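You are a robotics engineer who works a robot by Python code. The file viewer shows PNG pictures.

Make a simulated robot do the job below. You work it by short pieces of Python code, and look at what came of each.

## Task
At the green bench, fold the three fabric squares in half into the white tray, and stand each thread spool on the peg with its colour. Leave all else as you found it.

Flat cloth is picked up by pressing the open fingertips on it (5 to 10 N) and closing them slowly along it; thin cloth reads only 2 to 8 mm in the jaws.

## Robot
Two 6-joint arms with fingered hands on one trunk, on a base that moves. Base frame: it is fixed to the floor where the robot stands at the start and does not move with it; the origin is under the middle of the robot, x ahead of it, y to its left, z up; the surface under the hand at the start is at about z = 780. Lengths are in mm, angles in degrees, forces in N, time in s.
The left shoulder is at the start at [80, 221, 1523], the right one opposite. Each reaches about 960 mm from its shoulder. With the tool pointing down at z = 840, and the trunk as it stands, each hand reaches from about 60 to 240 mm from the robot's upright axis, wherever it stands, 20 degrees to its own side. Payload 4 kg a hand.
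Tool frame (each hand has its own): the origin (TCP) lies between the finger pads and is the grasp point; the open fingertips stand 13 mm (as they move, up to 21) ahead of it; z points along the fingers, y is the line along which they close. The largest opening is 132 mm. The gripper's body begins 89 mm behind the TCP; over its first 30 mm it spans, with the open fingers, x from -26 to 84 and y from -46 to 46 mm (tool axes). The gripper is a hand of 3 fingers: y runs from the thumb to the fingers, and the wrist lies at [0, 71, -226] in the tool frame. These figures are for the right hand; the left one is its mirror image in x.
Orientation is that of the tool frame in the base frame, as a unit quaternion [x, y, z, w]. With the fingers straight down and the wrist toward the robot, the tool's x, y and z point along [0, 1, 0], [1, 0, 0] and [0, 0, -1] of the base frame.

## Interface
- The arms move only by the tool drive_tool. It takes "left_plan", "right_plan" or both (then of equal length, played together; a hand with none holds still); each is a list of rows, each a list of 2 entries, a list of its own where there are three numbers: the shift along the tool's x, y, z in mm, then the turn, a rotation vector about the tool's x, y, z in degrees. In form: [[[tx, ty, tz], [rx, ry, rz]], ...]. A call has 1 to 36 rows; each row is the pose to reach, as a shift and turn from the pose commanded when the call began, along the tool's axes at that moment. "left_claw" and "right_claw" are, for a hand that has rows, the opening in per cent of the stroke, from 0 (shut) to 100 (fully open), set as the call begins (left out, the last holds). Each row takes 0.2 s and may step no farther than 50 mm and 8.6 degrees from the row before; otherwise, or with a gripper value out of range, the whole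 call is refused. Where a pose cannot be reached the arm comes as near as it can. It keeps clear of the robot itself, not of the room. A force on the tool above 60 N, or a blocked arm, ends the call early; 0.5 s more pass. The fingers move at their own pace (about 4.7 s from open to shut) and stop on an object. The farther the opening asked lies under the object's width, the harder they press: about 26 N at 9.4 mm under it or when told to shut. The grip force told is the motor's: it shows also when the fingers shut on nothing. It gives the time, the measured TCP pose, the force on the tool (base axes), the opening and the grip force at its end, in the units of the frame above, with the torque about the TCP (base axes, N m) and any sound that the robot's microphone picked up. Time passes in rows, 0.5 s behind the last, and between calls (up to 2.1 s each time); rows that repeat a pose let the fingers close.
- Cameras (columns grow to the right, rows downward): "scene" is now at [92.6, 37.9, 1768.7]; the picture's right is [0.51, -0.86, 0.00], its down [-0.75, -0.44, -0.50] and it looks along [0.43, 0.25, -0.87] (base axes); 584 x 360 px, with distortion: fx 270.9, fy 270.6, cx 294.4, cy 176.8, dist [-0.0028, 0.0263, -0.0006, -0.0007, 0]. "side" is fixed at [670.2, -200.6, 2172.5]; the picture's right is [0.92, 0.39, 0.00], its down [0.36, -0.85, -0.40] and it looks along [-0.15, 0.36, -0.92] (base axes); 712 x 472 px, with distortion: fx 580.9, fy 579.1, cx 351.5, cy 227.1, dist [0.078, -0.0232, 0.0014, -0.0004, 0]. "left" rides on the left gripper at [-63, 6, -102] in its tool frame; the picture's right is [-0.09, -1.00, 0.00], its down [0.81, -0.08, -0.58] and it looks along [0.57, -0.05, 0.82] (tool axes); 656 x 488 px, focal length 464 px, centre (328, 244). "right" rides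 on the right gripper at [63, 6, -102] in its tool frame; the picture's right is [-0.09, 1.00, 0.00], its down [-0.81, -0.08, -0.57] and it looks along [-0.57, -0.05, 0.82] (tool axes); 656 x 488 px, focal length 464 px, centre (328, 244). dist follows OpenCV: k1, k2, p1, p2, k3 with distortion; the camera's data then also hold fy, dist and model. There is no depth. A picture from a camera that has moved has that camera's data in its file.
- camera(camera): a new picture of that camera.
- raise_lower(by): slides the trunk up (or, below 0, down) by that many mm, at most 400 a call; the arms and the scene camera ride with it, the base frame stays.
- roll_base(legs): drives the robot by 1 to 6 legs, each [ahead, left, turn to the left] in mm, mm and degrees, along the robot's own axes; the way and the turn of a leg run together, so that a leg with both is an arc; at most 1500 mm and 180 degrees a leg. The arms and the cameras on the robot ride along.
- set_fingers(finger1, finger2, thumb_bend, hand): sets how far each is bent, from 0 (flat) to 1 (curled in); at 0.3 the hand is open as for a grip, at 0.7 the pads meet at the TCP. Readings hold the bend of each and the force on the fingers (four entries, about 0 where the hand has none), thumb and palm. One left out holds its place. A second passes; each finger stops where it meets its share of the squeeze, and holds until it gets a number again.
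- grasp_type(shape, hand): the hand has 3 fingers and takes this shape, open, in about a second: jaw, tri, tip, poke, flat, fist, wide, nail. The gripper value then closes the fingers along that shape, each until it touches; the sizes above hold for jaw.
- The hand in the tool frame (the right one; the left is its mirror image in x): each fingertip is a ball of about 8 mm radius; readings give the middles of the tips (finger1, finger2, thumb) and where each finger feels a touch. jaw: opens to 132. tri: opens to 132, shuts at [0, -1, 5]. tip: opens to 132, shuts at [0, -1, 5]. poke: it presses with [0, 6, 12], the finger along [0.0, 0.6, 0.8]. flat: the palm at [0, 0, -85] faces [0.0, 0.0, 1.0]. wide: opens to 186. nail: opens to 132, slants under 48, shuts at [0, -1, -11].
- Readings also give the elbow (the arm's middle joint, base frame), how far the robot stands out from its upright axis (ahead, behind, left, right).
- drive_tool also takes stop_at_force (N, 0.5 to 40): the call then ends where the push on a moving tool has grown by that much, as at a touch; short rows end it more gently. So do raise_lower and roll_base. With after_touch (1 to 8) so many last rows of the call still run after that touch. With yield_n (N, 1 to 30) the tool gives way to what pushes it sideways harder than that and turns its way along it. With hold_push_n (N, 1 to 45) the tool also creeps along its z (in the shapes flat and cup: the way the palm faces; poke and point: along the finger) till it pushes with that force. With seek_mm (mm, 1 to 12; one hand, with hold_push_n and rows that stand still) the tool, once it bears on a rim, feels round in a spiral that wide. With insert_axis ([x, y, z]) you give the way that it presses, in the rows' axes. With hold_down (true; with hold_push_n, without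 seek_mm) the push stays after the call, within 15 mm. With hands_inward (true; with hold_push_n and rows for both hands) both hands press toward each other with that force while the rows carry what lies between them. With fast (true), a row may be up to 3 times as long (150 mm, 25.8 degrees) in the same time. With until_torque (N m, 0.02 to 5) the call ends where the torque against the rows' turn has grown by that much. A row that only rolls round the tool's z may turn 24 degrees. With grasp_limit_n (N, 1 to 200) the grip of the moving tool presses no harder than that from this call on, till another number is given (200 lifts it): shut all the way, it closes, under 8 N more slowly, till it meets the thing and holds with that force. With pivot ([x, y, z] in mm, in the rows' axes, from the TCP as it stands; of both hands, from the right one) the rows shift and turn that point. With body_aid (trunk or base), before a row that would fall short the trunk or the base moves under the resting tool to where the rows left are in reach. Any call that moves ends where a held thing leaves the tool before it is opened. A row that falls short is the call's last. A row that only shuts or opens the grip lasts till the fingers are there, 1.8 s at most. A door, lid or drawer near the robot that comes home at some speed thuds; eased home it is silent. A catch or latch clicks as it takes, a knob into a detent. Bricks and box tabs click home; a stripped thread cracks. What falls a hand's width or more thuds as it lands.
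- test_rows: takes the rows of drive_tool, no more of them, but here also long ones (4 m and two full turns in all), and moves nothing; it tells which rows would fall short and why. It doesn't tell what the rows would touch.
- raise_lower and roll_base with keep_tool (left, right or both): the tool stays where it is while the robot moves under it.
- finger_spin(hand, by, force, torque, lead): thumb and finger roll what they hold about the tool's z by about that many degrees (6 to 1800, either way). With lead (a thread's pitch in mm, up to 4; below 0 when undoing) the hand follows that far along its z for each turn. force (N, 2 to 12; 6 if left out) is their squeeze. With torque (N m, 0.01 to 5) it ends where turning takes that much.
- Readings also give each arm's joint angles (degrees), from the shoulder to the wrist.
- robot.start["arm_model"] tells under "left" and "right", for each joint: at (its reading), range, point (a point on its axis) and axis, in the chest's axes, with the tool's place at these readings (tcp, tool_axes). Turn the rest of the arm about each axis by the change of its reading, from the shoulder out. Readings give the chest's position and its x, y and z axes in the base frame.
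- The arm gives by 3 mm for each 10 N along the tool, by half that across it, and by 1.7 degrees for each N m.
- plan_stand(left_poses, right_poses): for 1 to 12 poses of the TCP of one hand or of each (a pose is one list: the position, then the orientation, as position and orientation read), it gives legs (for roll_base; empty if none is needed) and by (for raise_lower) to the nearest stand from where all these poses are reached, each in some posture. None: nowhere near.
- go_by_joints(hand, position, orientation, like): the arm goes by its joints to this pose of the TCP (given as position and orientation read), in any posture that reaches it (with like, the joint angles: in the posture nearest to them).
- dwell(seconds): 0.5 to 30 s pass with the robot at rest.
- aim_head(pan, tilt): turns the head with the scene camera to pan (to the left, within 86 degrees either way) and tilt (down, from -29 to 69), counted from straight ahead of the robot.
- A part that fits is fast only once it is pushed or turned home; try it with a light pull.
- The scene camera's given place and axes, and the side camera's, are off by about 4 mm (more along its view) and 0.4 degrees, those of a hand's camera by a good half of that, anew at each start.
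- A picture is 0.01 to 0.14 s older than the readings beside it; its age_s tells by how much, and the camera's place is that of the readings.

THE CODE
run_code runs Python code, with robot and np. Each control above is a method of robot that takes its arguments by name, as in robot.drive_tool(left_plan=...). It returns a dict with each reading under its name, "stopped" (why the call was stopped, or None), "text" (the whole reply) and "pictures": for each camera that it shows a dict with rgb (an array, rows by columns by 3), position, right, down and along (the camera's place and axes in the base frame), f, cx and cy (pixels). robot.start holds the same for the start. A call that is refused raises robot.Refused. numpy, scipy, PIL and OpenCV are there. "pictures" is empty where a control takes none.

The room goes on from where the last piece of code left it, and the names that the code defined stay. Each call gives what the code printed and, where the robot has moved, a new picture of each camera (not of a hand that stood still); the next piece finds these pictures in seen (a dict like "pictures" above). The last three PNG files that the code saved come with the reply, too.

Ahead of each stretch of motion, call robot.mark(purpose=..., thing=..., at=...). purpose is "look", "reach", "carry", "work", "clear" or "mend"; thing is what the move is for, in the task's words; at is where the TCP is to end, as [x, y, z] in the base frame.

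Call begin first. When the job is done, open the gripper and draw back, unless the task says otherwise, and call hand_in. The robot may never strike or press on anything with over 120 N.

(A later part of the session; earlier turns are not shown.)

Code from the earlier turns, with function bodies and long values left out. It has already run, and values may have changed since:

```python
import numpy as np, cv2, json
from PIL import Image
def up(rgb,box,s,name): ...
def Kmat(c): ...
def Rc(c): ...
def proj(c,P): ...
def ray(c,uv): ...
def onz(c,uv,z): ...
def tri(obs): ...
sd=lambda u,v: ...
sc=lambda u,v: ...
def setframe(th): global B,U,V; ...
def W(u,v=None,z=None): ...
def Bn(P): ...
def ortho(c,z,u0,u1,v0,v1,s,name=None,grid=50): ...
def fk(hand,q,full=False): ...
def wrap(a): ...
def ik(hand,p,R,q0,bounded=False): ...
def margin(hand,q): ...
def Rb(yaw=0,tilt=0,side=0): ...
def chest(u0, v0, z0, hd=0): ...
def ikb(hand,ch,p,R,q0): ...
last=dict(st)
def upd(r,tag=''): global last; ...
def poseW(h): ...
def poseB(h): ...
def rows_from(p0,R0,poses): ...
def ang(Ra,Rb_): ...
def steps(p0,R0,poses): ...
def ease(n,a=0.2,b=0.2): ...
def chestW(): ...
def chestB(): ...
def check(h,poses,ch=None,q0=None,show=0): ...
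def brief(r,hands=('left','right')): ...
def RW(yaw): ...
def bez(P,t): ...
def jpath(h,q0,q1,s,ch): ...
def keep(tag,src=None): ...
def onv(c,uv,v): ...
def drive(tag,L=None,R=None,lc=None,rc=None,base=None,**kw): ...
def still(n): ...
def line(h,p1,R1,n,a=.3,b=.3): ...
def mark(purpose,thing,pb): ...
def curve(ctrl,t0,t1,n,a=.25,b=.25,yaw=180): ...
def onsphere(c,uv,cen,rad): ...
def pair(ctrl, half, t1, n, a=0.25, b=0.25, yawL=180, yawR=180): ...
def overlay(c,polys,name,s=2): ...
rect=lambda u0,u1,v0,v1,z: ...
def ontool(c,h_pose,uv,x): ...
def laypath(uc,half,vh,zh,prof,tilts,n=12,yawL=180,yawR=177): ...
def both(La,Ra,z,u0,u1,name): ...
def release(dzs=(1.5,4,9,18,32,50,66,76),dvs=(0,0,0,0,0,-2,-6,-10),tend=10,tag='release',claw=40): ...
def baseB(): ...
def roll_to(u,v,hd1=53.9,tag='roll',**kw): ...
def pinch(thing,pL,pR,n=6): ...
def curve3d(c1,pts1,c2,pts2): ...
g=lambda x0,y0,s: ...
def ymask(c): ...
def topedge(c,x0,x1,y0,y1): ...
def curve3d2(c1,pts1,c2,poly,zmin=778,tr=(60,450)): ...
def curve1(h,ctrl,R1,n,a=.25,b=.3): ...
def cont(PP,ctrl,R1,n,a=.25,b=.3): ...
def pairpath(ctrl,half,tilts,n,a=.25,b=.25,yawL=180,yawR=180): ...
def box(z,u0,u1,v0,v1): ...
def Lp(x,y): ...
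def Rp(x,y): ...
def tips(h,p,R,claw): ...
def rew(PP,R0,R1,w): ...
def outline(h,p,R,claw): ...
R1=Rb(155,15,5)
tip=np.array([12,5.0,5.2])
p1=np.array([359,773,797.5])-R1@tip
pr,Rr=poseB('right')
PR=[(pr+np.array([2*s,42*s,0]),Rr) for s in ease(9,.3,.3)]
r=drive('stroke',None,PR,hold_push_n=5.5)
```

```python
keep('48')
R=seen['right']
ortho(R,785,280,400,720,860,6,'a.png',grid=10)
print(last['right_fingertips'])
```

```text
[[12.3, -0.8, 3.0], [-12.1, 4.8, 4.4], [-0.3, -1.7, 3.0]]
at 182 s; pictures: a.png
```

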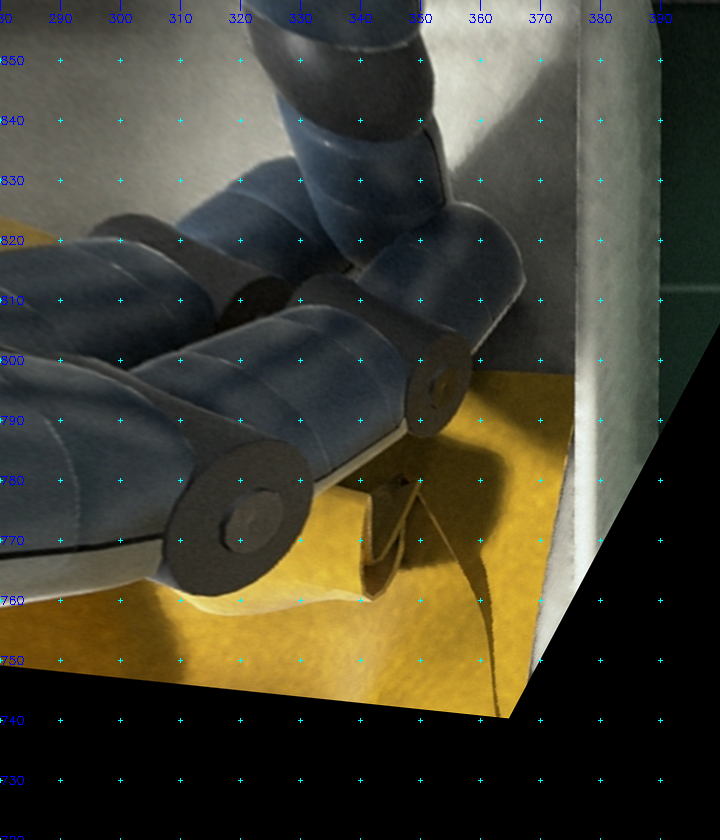

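```python
pr,Rr=poseB('right')
R1=Rb(152,23,3);tip=np.array([12.2,-1.2,3.3])
p1=np.array([362.5,764,796.])-R1@tip
PR=curve1('right',[pr+[0,-2,35],p1+[0,4,45],p1],R1,9,.25,.4)
end=p1+[3,62,-3]
print(p1,check('right',PR+[(end,R1)])[:2],steps(pr,Rr,PR),outline('right',end,R1,0)[:,1].max()+10)
mark('mend','yellow fabric square',end)
r=drive('down',None,PR);brief(r,('right',))
if not r['stopped']:
    pr,Rr=poseB('right')
    PR=[(pr+np.array([4*s,60*s,0]),Rr) for s in [0,0,0,0]+list(ease(11,.25,.25))]
    r=drive('stroke',None,PR,hold_push_n=5.5);brief(r,('right',));print(r['right_finger forces'],r.get('right_touch'))
    Rc_=robot.camera(camera='right')['pictures']['right']
    ortho(Rc_,785,280,400,720,860,6,'a.png',grid=10)
```

```text
[351.4 767.  801.4] (np.float64(48.4), np.float64(0.0)) (np.float64(12.38852706078856), np.float64(1.2232332196281834)) 859.1709007272848
stopped: None t 184.2 base [275.5, -90.6, 54.2] chest z 1403.5
right [350.  765.8 801.3] z [ -5.  39. -92.] yaw 149.0 F [-0.7 -2.   5.4] w 0.0 grip 0.1 q [-20.4, 15.5, 0.0, 69.9, -51.2, -44.8, -101.0]
stopped: None t 187.7 base [275.6, -90.6, 54.2] chest z 1403.4
right [355.3 825.8 798.7] z [ -5.  39. -92.] yaw 149.0 F [-0.2 -0.9 -0.1] w 0.0 grip 26.3 q [-17.6, 26.2, 0.0, 53.6, -54.7, -39.2, -96.8]
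[0.1, 0.1, 0.0, 0.0, 0.0, 0.0] None
at 188 s; pictures: scene, right, side, a.png
```

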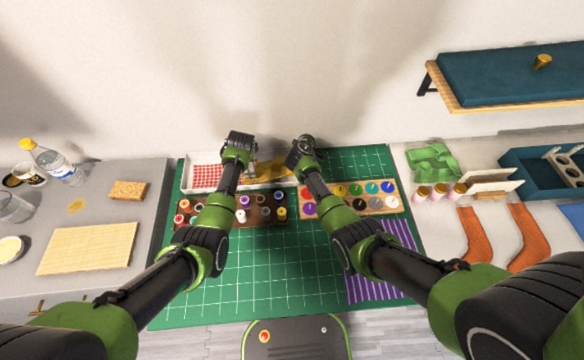

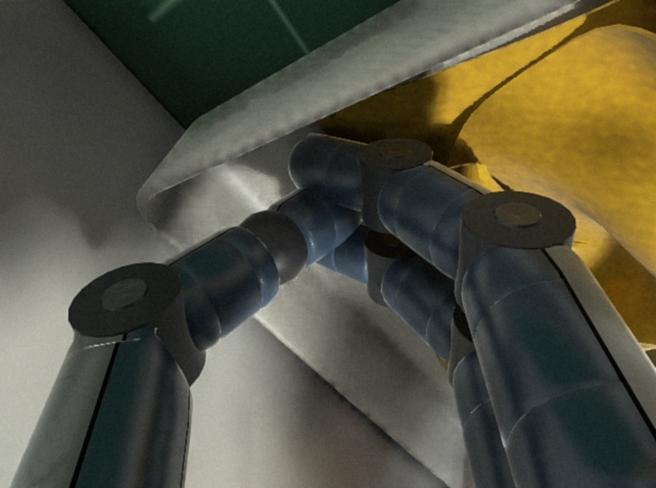

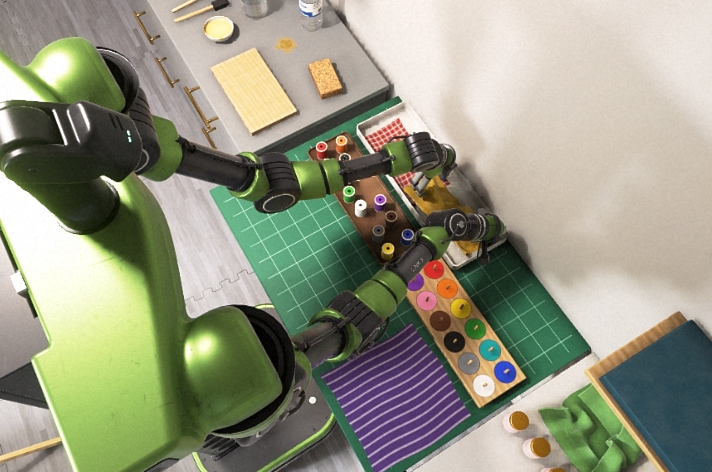

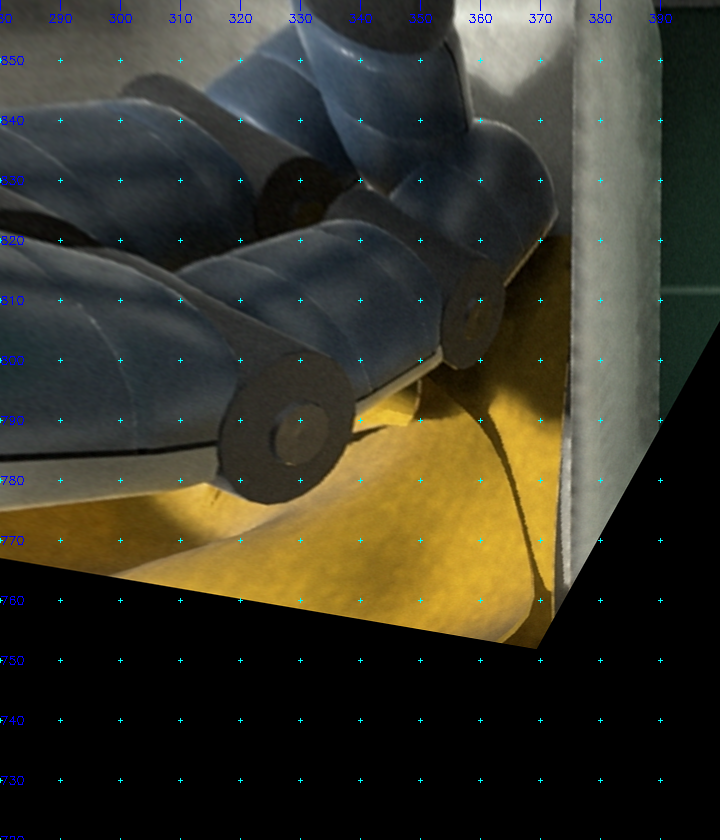

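```python
pr,Rr=poseB('right');pl,Rl=poseB('left')
R1=Rb(177,8)
PR=curve1('right',[pr+[0,-3,45],(342,785,865),(338,770,865)],R1,9,.25,.35)
PR=rew(PR,Rr,R1,[0,.03,.14,.32,.52,.72,.88,.97,1])
PL=curve1('left',[pl+[0,0,45],(160,772,865)],Rb(182,8),9,.25,.35)
print(check('left',PL)[:2],check('right',PR)[:2],steps(pr,Rr,PR),[round(outline('right',p,R_,25)[:,1].max()+10) for p,R_ in PR])
mark('mend','yellow fabric square',PR[-1][0])
r=drive('up',PL,PR,rc=25);brief(r)
Lc=robot.camera(camera='left')['pictures']['left'];Rc_=robot.camera(camera='right')['pictures']['right']
ortho(Lc,790,80,420,680,880,3,'t1.png',grid=25);ortho(Rc_,790,80,420,680,880,3,'t2.png',grid=25)
Image.fromarray(np.vstack([np.array(Image.open('t1.png')),np.array(Image.open('t2.png'))])).save('b.png')
import os;os.remove('t1.png');os.remove('t2.png')
```

```text
(np.float64(9.8), np.float64(0.0)) (np.float64(18.6), np.float64(0.0)) (np.float64(13.53449065436843), np.float64(5.99714020379868)) [862, 860, 858, 855, 851, 844, 836, 830, 826]
stopped: None t 190.6 base [275.5, -90.6, 54.2] chest z 1403.5
left [159.7 770.9 861.1] z [ -1.  13. -99.] yaw -178.0 F [-0.2  0.2 -0.1] w 55.5 grip 0.1 q [-12.8, 20.2, 0.0, 78.3, -13.5, -52.5, -161.8]
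right [337.6 770.6 865.5] z [  0.  14. -99.] yaw 177.1 F [ 0.1  0.1 -0.5] w 33.3 grip 0.1 q [-17.7, 21.8, 0.0, 76.5, -18.9, -53.8, -154.0]
at 191 s; pictures: scene, right, left, side, b.png
```

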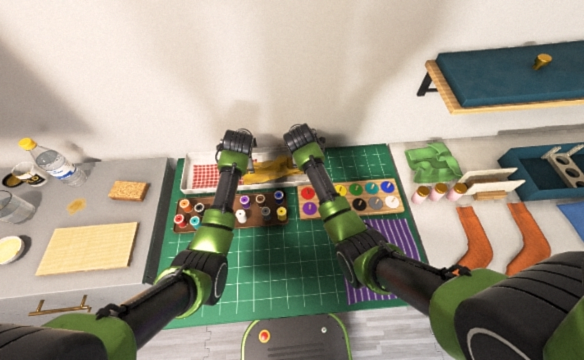

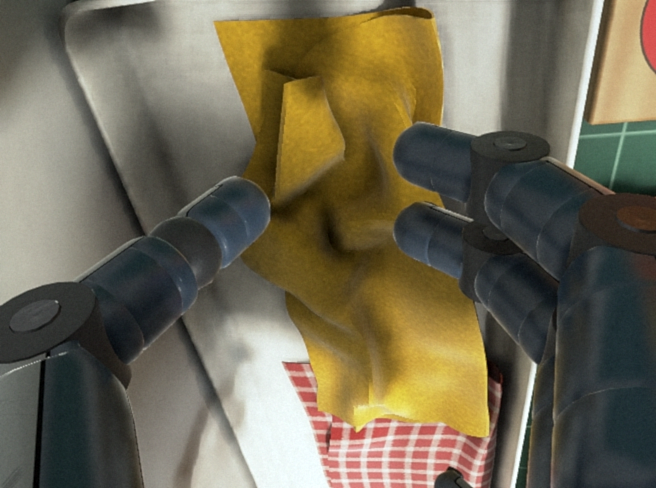

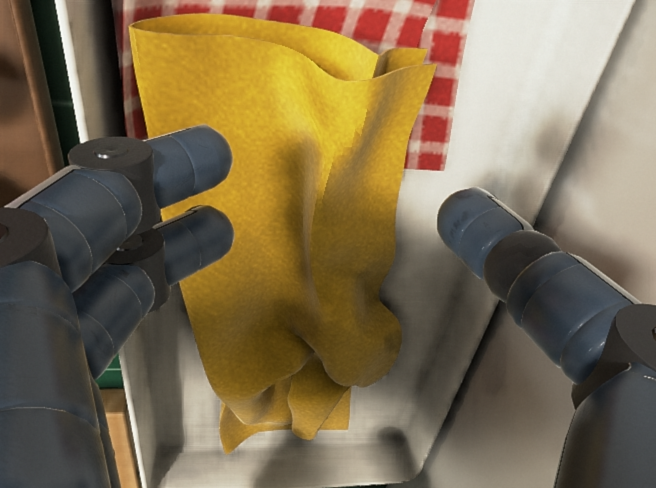

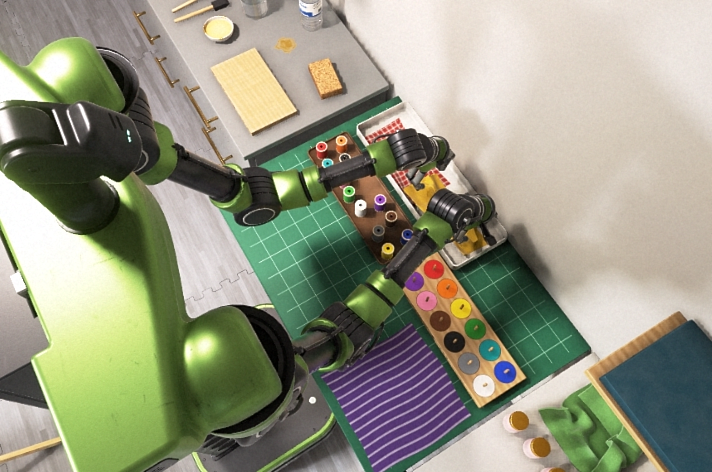

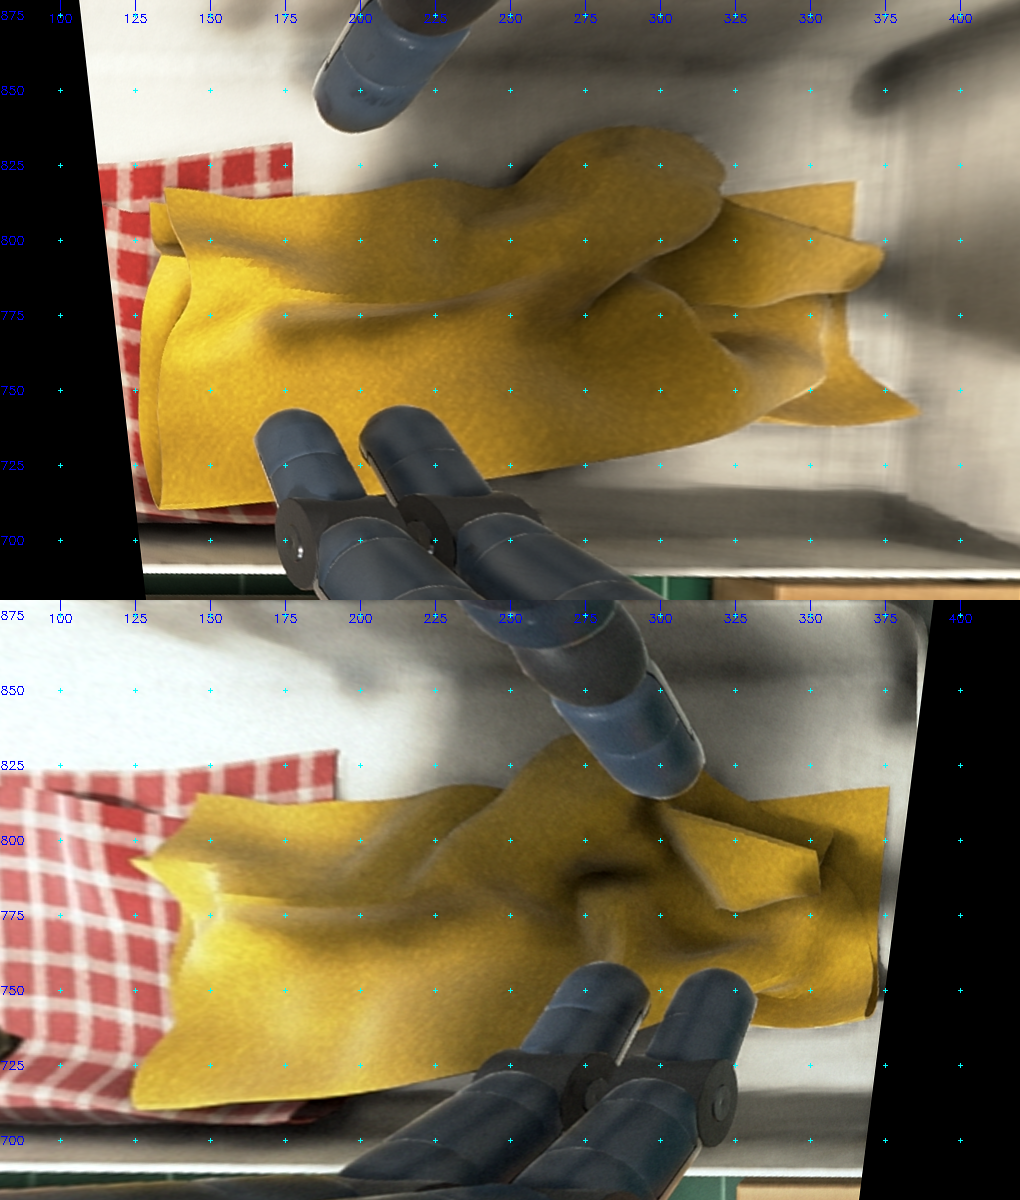

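```python
keep('49')
L=seen['left'];R=seen['right']
up(R['rgb'],(200,0,460,280),4,'a.png');up(L['rgb'],(200,300,420,470),5,'b.png');up(L['rgb'],(280,20,480,200),5,'c.png')
```

```text
at 191 s; pictures: a.png, b.png, c.png
```

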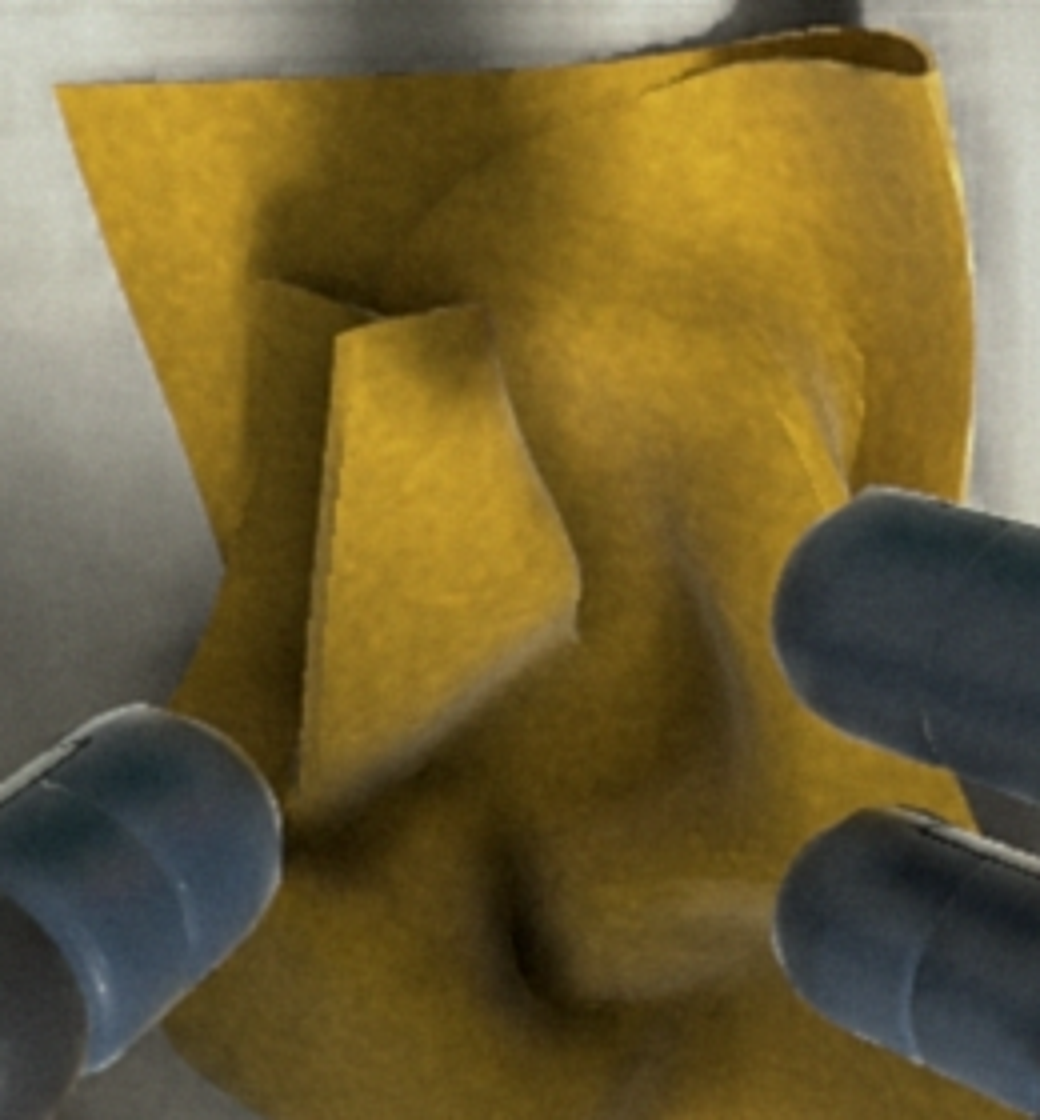

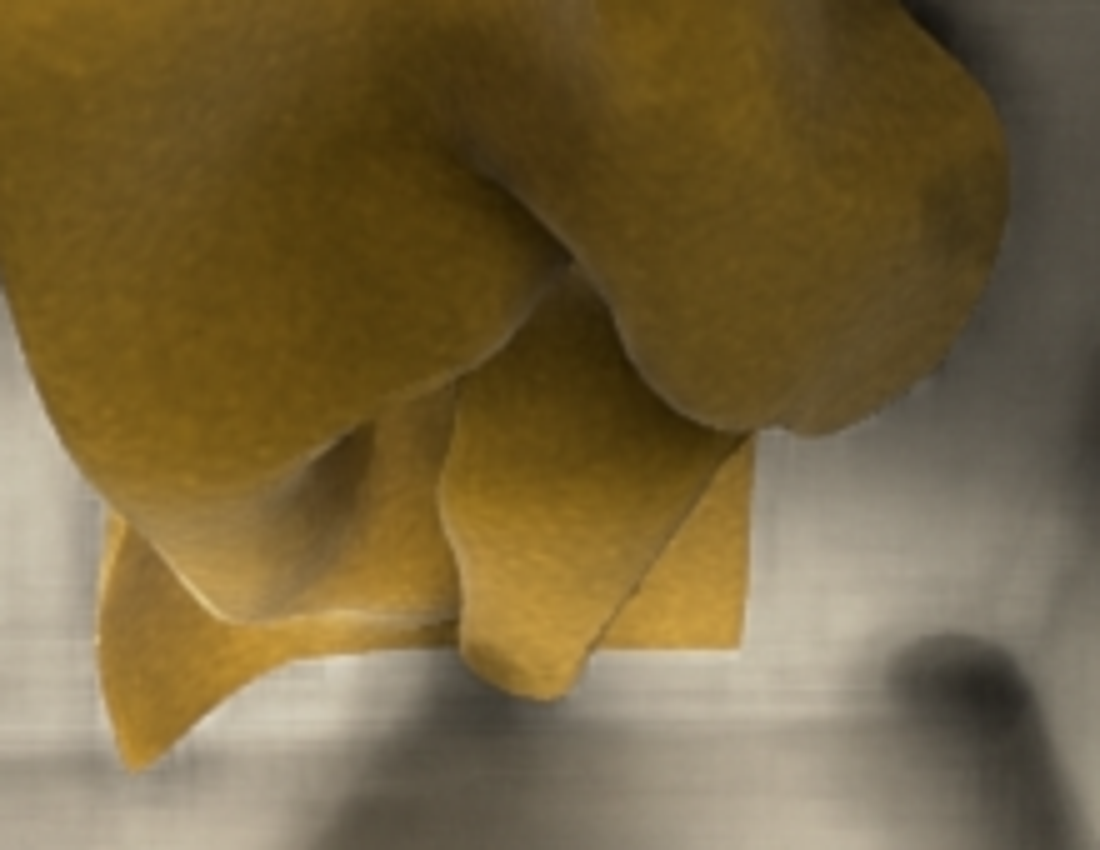

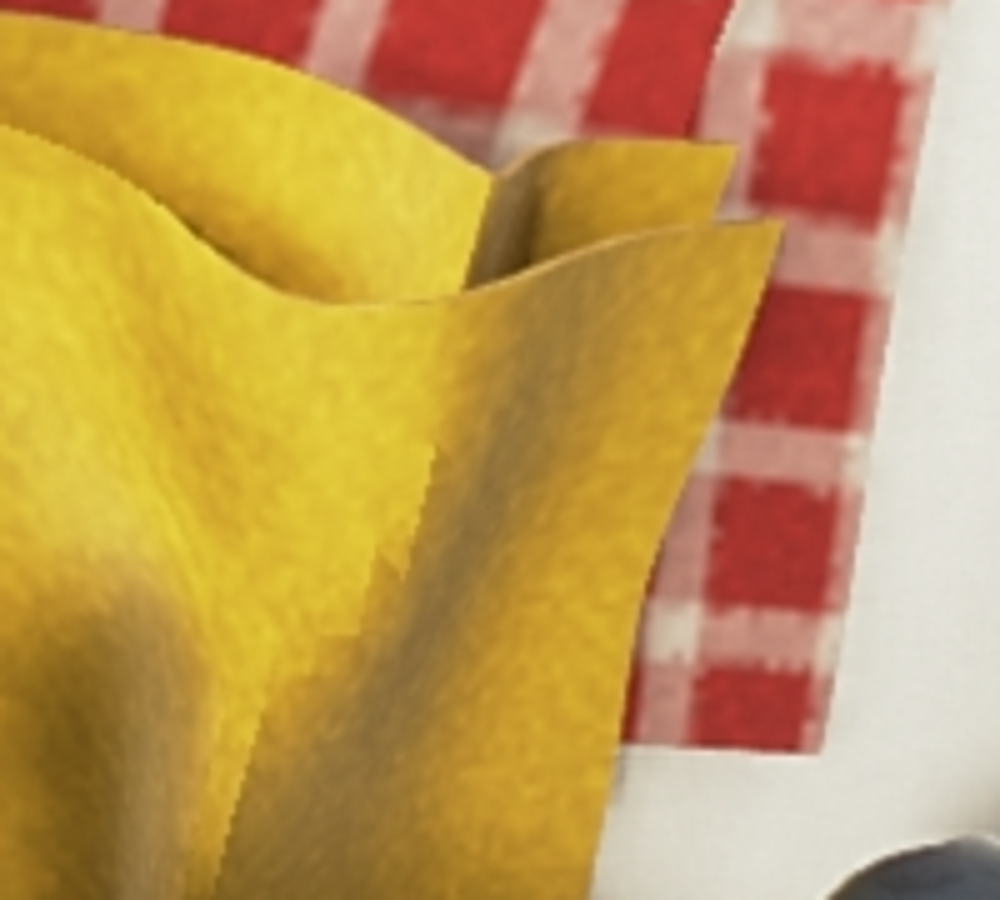

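```python
for nm,l,r_ in [('back',(313,439.4),(284.2,83.5)),('front',(293,431),(320,76)),('loop',(227,454),(433,14))]:
    P,e=tri([(L,l),(R,r_)]);print(nm,Bn(P),e)
print(Bn(onz(R,(265.5,70),787)[0]),Bn(onz(R,(214,21),785)[0]),Bn(onz(L,(427,49),788)[0]),Bn(onz(L,(436,64),790)[0]))
```

```text
back [355.  793.9 801.9] [array([-1.3, -0.3]), array([-2.2,  0.4])]
front [354.7 781.9 795.9] [array([-1.5, -0.2]), array([-2.5,  0.4])]
loop [371.  742.2 799.4] [array([-1.9,  0.2]), array([-3.6,  0.5])]
[356.7 803.4 787. ] [375.6 819.5 785. ] [130.2 813.5 788. ] [134.7 817.5 790. ]
at 191 s; pictures: none, as the robot has not moved
```

```python
RLs=Rb(182,1);RRs=Rb(178,1)
PL=curve1('left',[(153,783,850),(152,784,802.5)],RLs,8,.25,.45);PR=curve1('right',[(338,776,850),(338,776,801.5)],RRs,8,.25,.45)
print(check('left',PL)[:2],check('right',PR)[:2])
mark('mend','yellow fabric square',PR[-1][0])
r=drive('down',PL,PR,18,9);brief(r)
if not r['stopped']:
    pr,Rr=poseB('right')
    PR=[(pr+np.array([2*s,-18*s,0]),Rr) for s in [0,0,0]+list(ease(4,.4,.4))]
    r=upd(robot.drive_tool(left_plan=still(7),right_plan=rows_from(pr,Rr,PR),hold_push_n=6),'press');brief(r)
    print(r['left_fingertips'],r['right_fingertips'])
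```

```text
(np.float64(9.2), np.float64(0.0)) (np.float64(18.2), np.float64(0.0))
stopped: None t 192.6 base [275.5, -90.6, 54.2] chest z 1403.5
left [152.1 784.8 803.1] z [   0.    2. -100.] yaw -178.0 F [ 0.3 -0.3  0.1] w 23.4 grip 0.0 q [-11.0, 27.2, 0.0, 59.4, -11.2, -46.6, -162.5]
right [338.1 776.2 801.7] z [  -0.    2. -100.] yaw 177.7 F [0.5 0.3 1.2] w 12.3 grip 0.2 q [-16.6, 27.9, 0.0, 58.0, -17.2, -47.5, -153.5]
stopped: None t 194.8 base [275.6, -90.6, 54.2] chest z 1403.5
left [152.4 784.6 800.4] z [   0.    2. -100.] yaw -178.1 F [ 0.  -0.4  4.6] w 24.0 grip 0.0 q [-11.0, 27.5, 0.0, 58.4, -11.3, -45.9, -162.3]
right [339.1 760.3 800.6] z [   0.    3. -100.] yaw 177.7 F [-0.3  3.6  6.2] w 12.0 grip 0.0 q [-17.0, 24.6, 0.0, 62.8, -17.3, -48.6, -153.5]
[[-12.1, 20.6, 4.7], [11.5, 20.7, 5.1], [-0.3, -21.4, 3.9]] [[11.8, 13.3, 5.6], [-12.1, 13.5, 3.8], [0.1, -15.5, 3.8]]
at 195 s; pictures: scene, right, left, side
```

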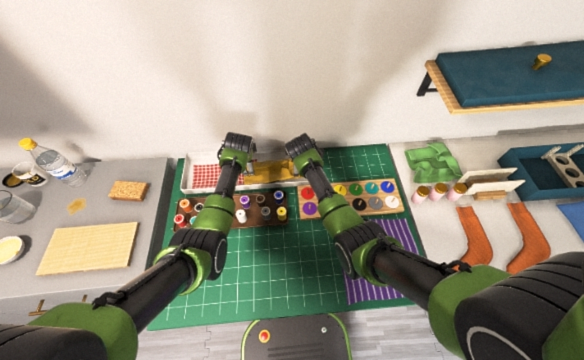

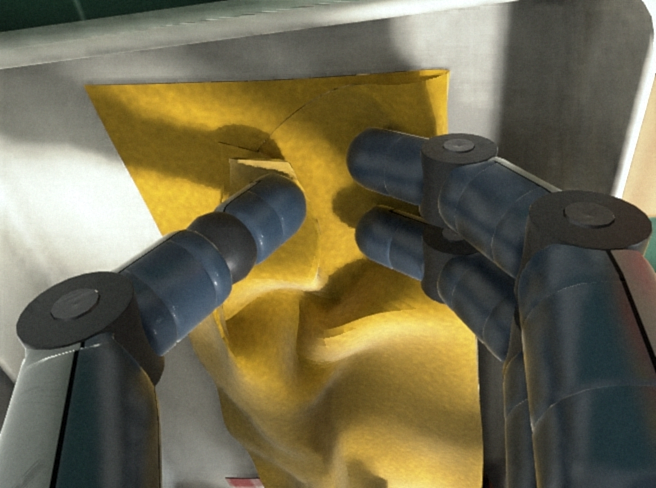

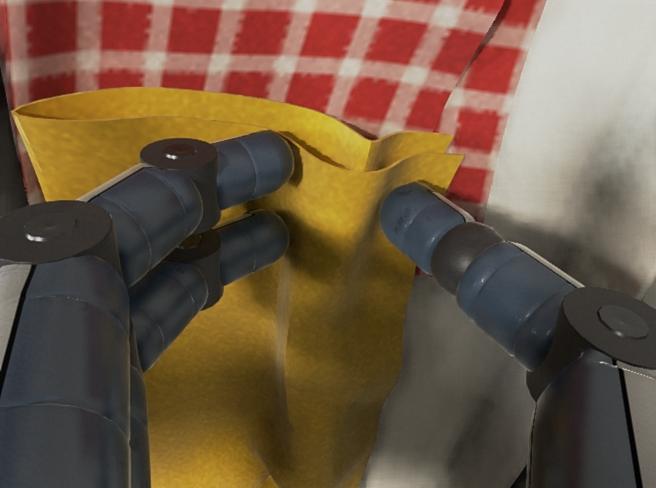

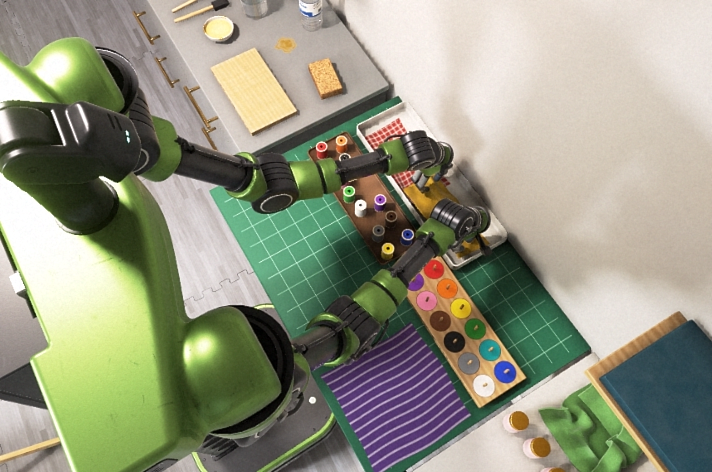

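```python
keep('50')
R=seen['right']
ortho(R,788,280,400,700,840,7,'a.png',grid=10)
up(R['rgb'],(150,60,420,340),4,'b.png')
```

```text
at 195 s; pictures: a.png, b.png
```

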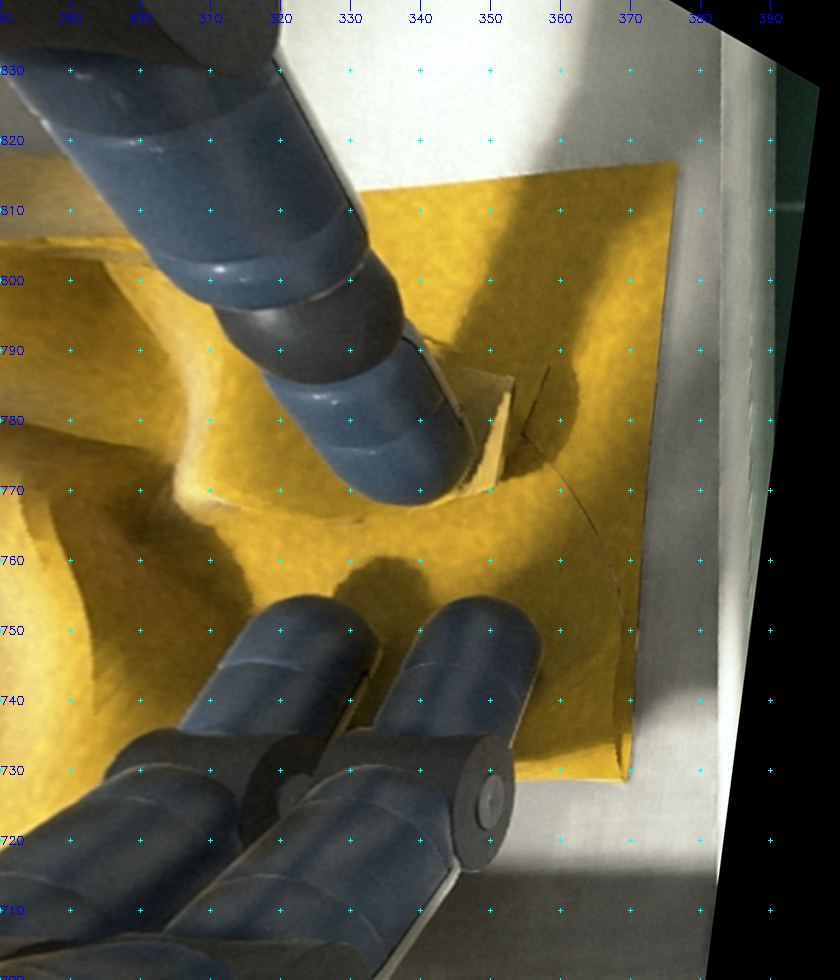

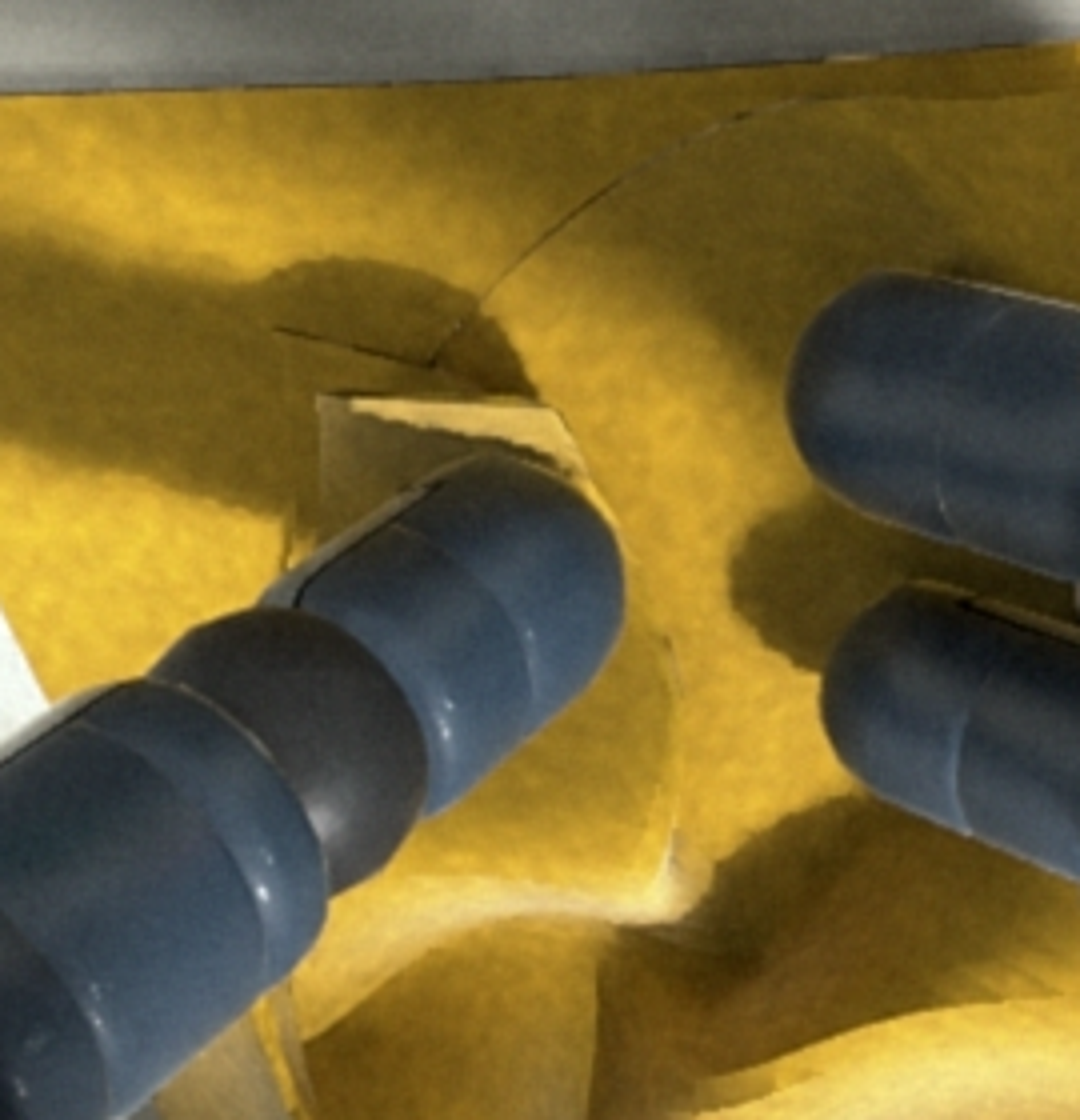

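```python
pl,Rl=poseB('left');pr,Rr=poseB('right')
e=[.15,.45,.75,.95,1,1]
PL=[(pl+np.array([0,10*s,-.5*min(1,3*s)]),Rl) for s in e]
PR=curve1('right',[pr+[0,0,28],(331,772,832)],Rb(186,1),6,.25,.4)
print(check('left',PL)[:2],check('right',PR)[:2])
r=drive('spread',PL,PR,33,None);brief(r)
Lc=robot.camera(camera='left')['pictures']['left'];Rc_=robot.camera(camera='right')['pictures']['right']
ortho(Rc_,788,260,400,700,850,7,'a.png',grid=10)
```

```text
(np.float64(9.4), np.float64(0.0)) (np.float64(5.9), np.float64(0.0))
stopped: None t 196.6 base [275.5, -90.7, 54.2] chest z 1403.5
left [152.7 793.7 800.9] z [   0.    1. -100.] yaw -178.0 F [ 0.6 -4.1  9. ] w 45.3 grip 0.0 q [-10.8, 30.0, 0.0, 54.5, -11.3, -45.1, -162.3]
right [332.3 769.7 828.2] z [  -0.    1. -100.] yaw -173.8 F [ 0.4 -0.1 -0.5] w 10.8 grip 0.1 q [-16.1, 26.4, 0.0, 64.8, -8.4, -51.3, -166.9]
at 197 s; pictures: scene, right, left, side, a.png
```

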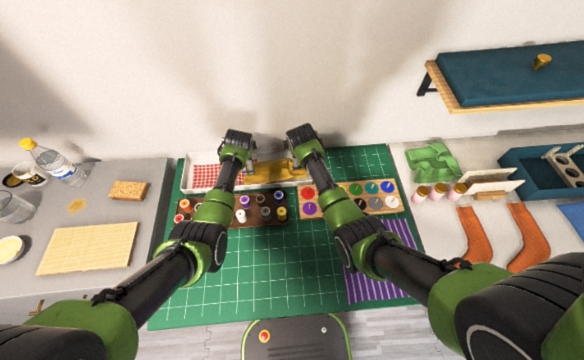

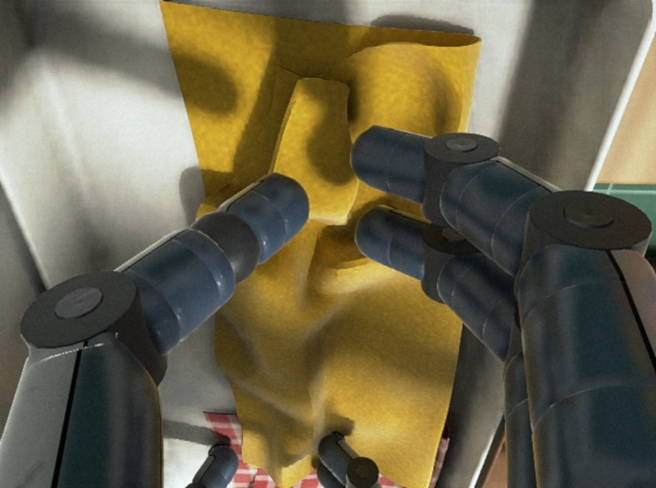

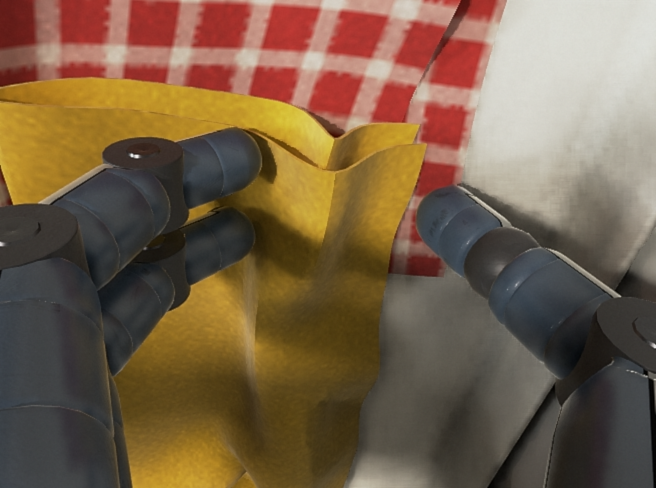

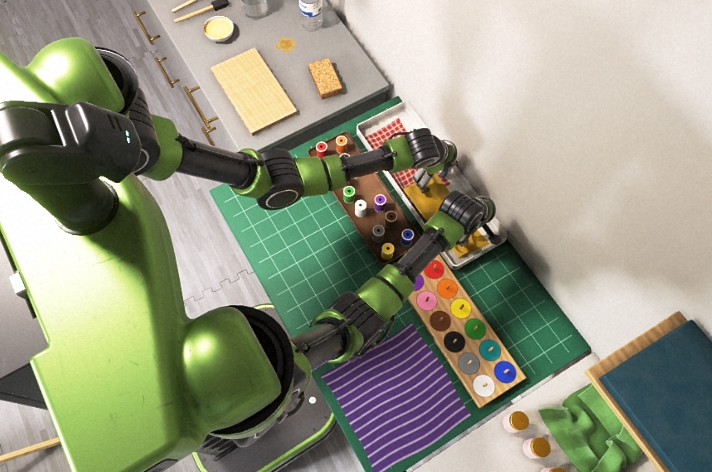

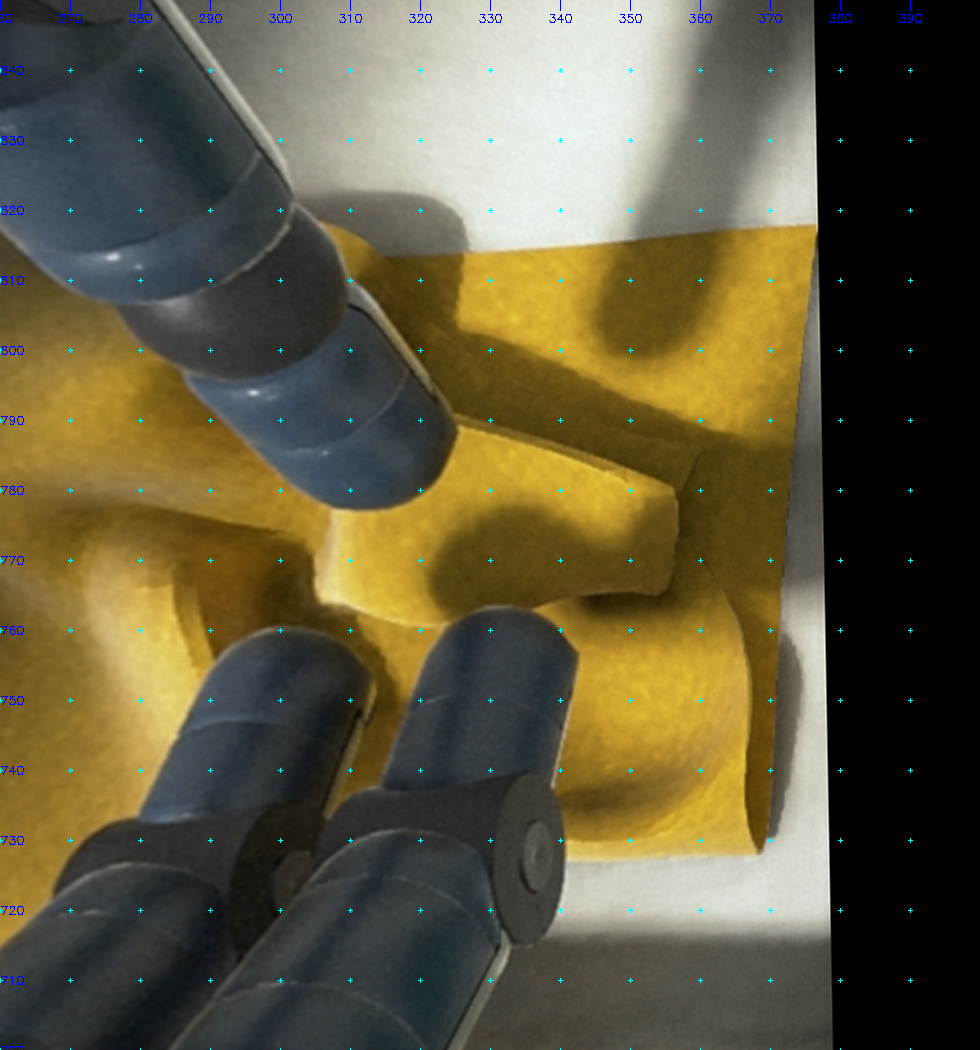

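```python
pl,Rl=poseB('left');pr,Rr=poseB('right')
PL=curve1('left',[pl+[0,0,30],pl+[0,-14,55]],Rb(182,6),7,.3,.4)
PR=curve1('right',[(341,774,829),(341,775,825),(341,775,802.5)],Rb(178,2),7,.6,.35)
print([p.round() for p,_ in PR]);print(check('left',PL)[:2],check('right',PR)[:2])
mark('mend','yellow fabric square',PR[-1][0])
r=drive('down',PL,PR,None,25);brief(r)
if not r['stopped']:
    r=upd(robot.drive_tool(right_plan=still(2),right_claw=0),'pinch');brief(r,('right',));print(r['right_fingertips'])
```

```text
[array([334., 771., 828.]), array([337., 772., 828.]), array([340., 774., 824.]), array([341., 775., 817.]), array([341., 775., 810.]), array([341., 775., 805.]), array([341., 775., 802.])]
(np.float64(8.6), np.float64(0.0)) (np.float64(6.0), np.float64(0.0))
stopped: None t 199.2 base [275.5, -90.6, 54.2] chest z 1403.5
left [152.3 780.  852.1] z [ -0.  12. -99.] yaw -178.0 F [-0.3 -0.1 -0.3] w 43.8 grip 0.0 q [-11.7, 21.9, 0.0, 74.5, -12.4, -50.9, -162.8]
right [340.3 775.2 802.3] z [   0.    3. -100.] yaw 178.2 F [0.  0.  0.2] w 31.5 grip 0.2 q [-16.5, 27.0, 0.0, 59.4, -17.1, -47.0, -154.2]
stopped: None t 201.4 base [275.5, -90.6, 54.2] chest z 1403.5
right [340.5 775.3 802.3] z [   0.    3. -100.] yaw 178.2 F [-0.3  0.1  0.2] w 0.0 grip 25.5 q [-16.5, 26.9, 0.0, 59.5, -17.1, -47.0, -154.2]
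[[11.4, 3.8, 4.6], [-11.8, 6.4, 6.2], [-0.2, -7.0, 3.2]]
at 201 s; pictures: scene, right, left, side
```

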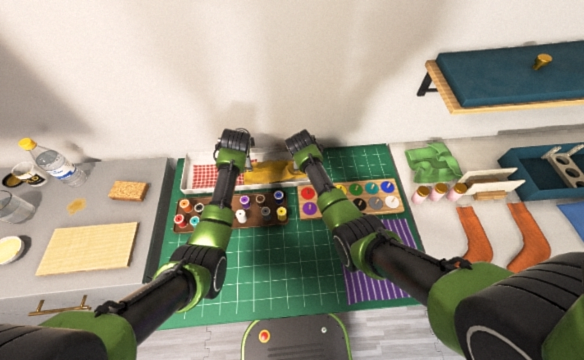

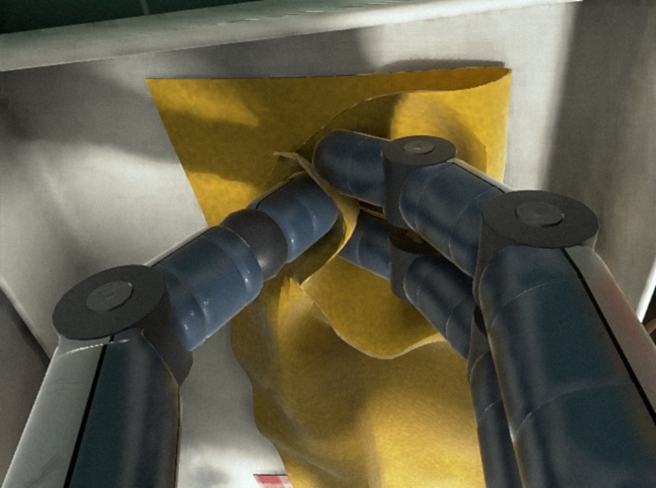

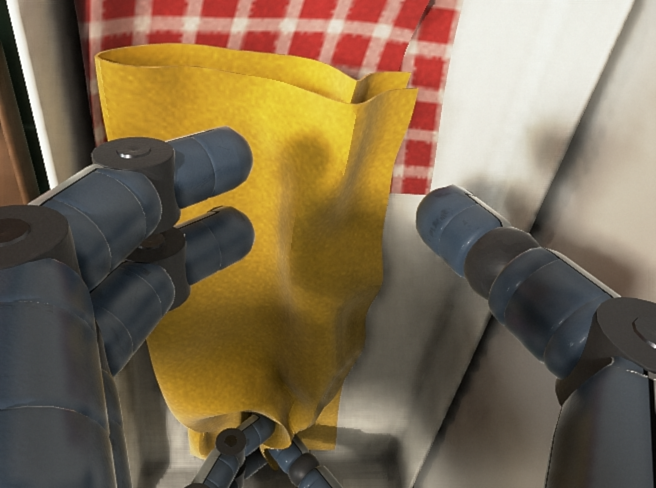

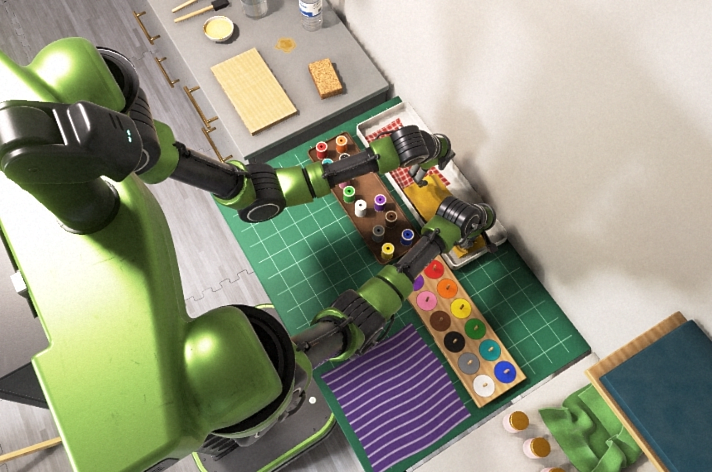

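```python
PR=curve1('right',[(343,768,845),(348,722,872),(352,711,842)],Rb(177,8),9,.25,.3)
print([p.round() for p,_ in PR]);print(check('right',PR)[:2],min(outline('right',p,R_,0)[3:7,2].min() for p,R_ in PR[3:]))
mark('mend','yellow fabric square',PR[-1][0])
r=drive('lift',None,PR);brief(r,('right',));print(r['right_fingertips'])
Lc=robot.camera(camera='left')['pictures']['left'];Image.fromarray(Lc['rgb']).save('a.png')
```

```text
[array([341., 774., 807.]), array([342., 771., 818.]), array([343., 764., 830.]), array([344., 756., 841.]), array([346., 745., 849.]), array([348., 733., 854.]), array([350., 720., 853.]), array([351., 713., 846.]), array([352., 711., 842.])]
(np.float64(17.0), np.float64(0.0)) 849.838468073675
stopped: None t 203.7 base [275.5, -90.6, 54.2] chest z 1403.5
right [351.5 711.1 842.4] z [ -0.  14. -99.] yaw 176.7 F [0.2 0.4 0.1] w 0.0 grip 25.5 q [-18.3, 11.7, 0.0, 86.8, -19.5, -54.1, -152.9]
[[12.1, 4.7, 5.5], [-11.8, 6.4, 6.2], [-0.2, -7.0, 3.2]]
at 204 s; pictures: scene, right, side, a.png
```

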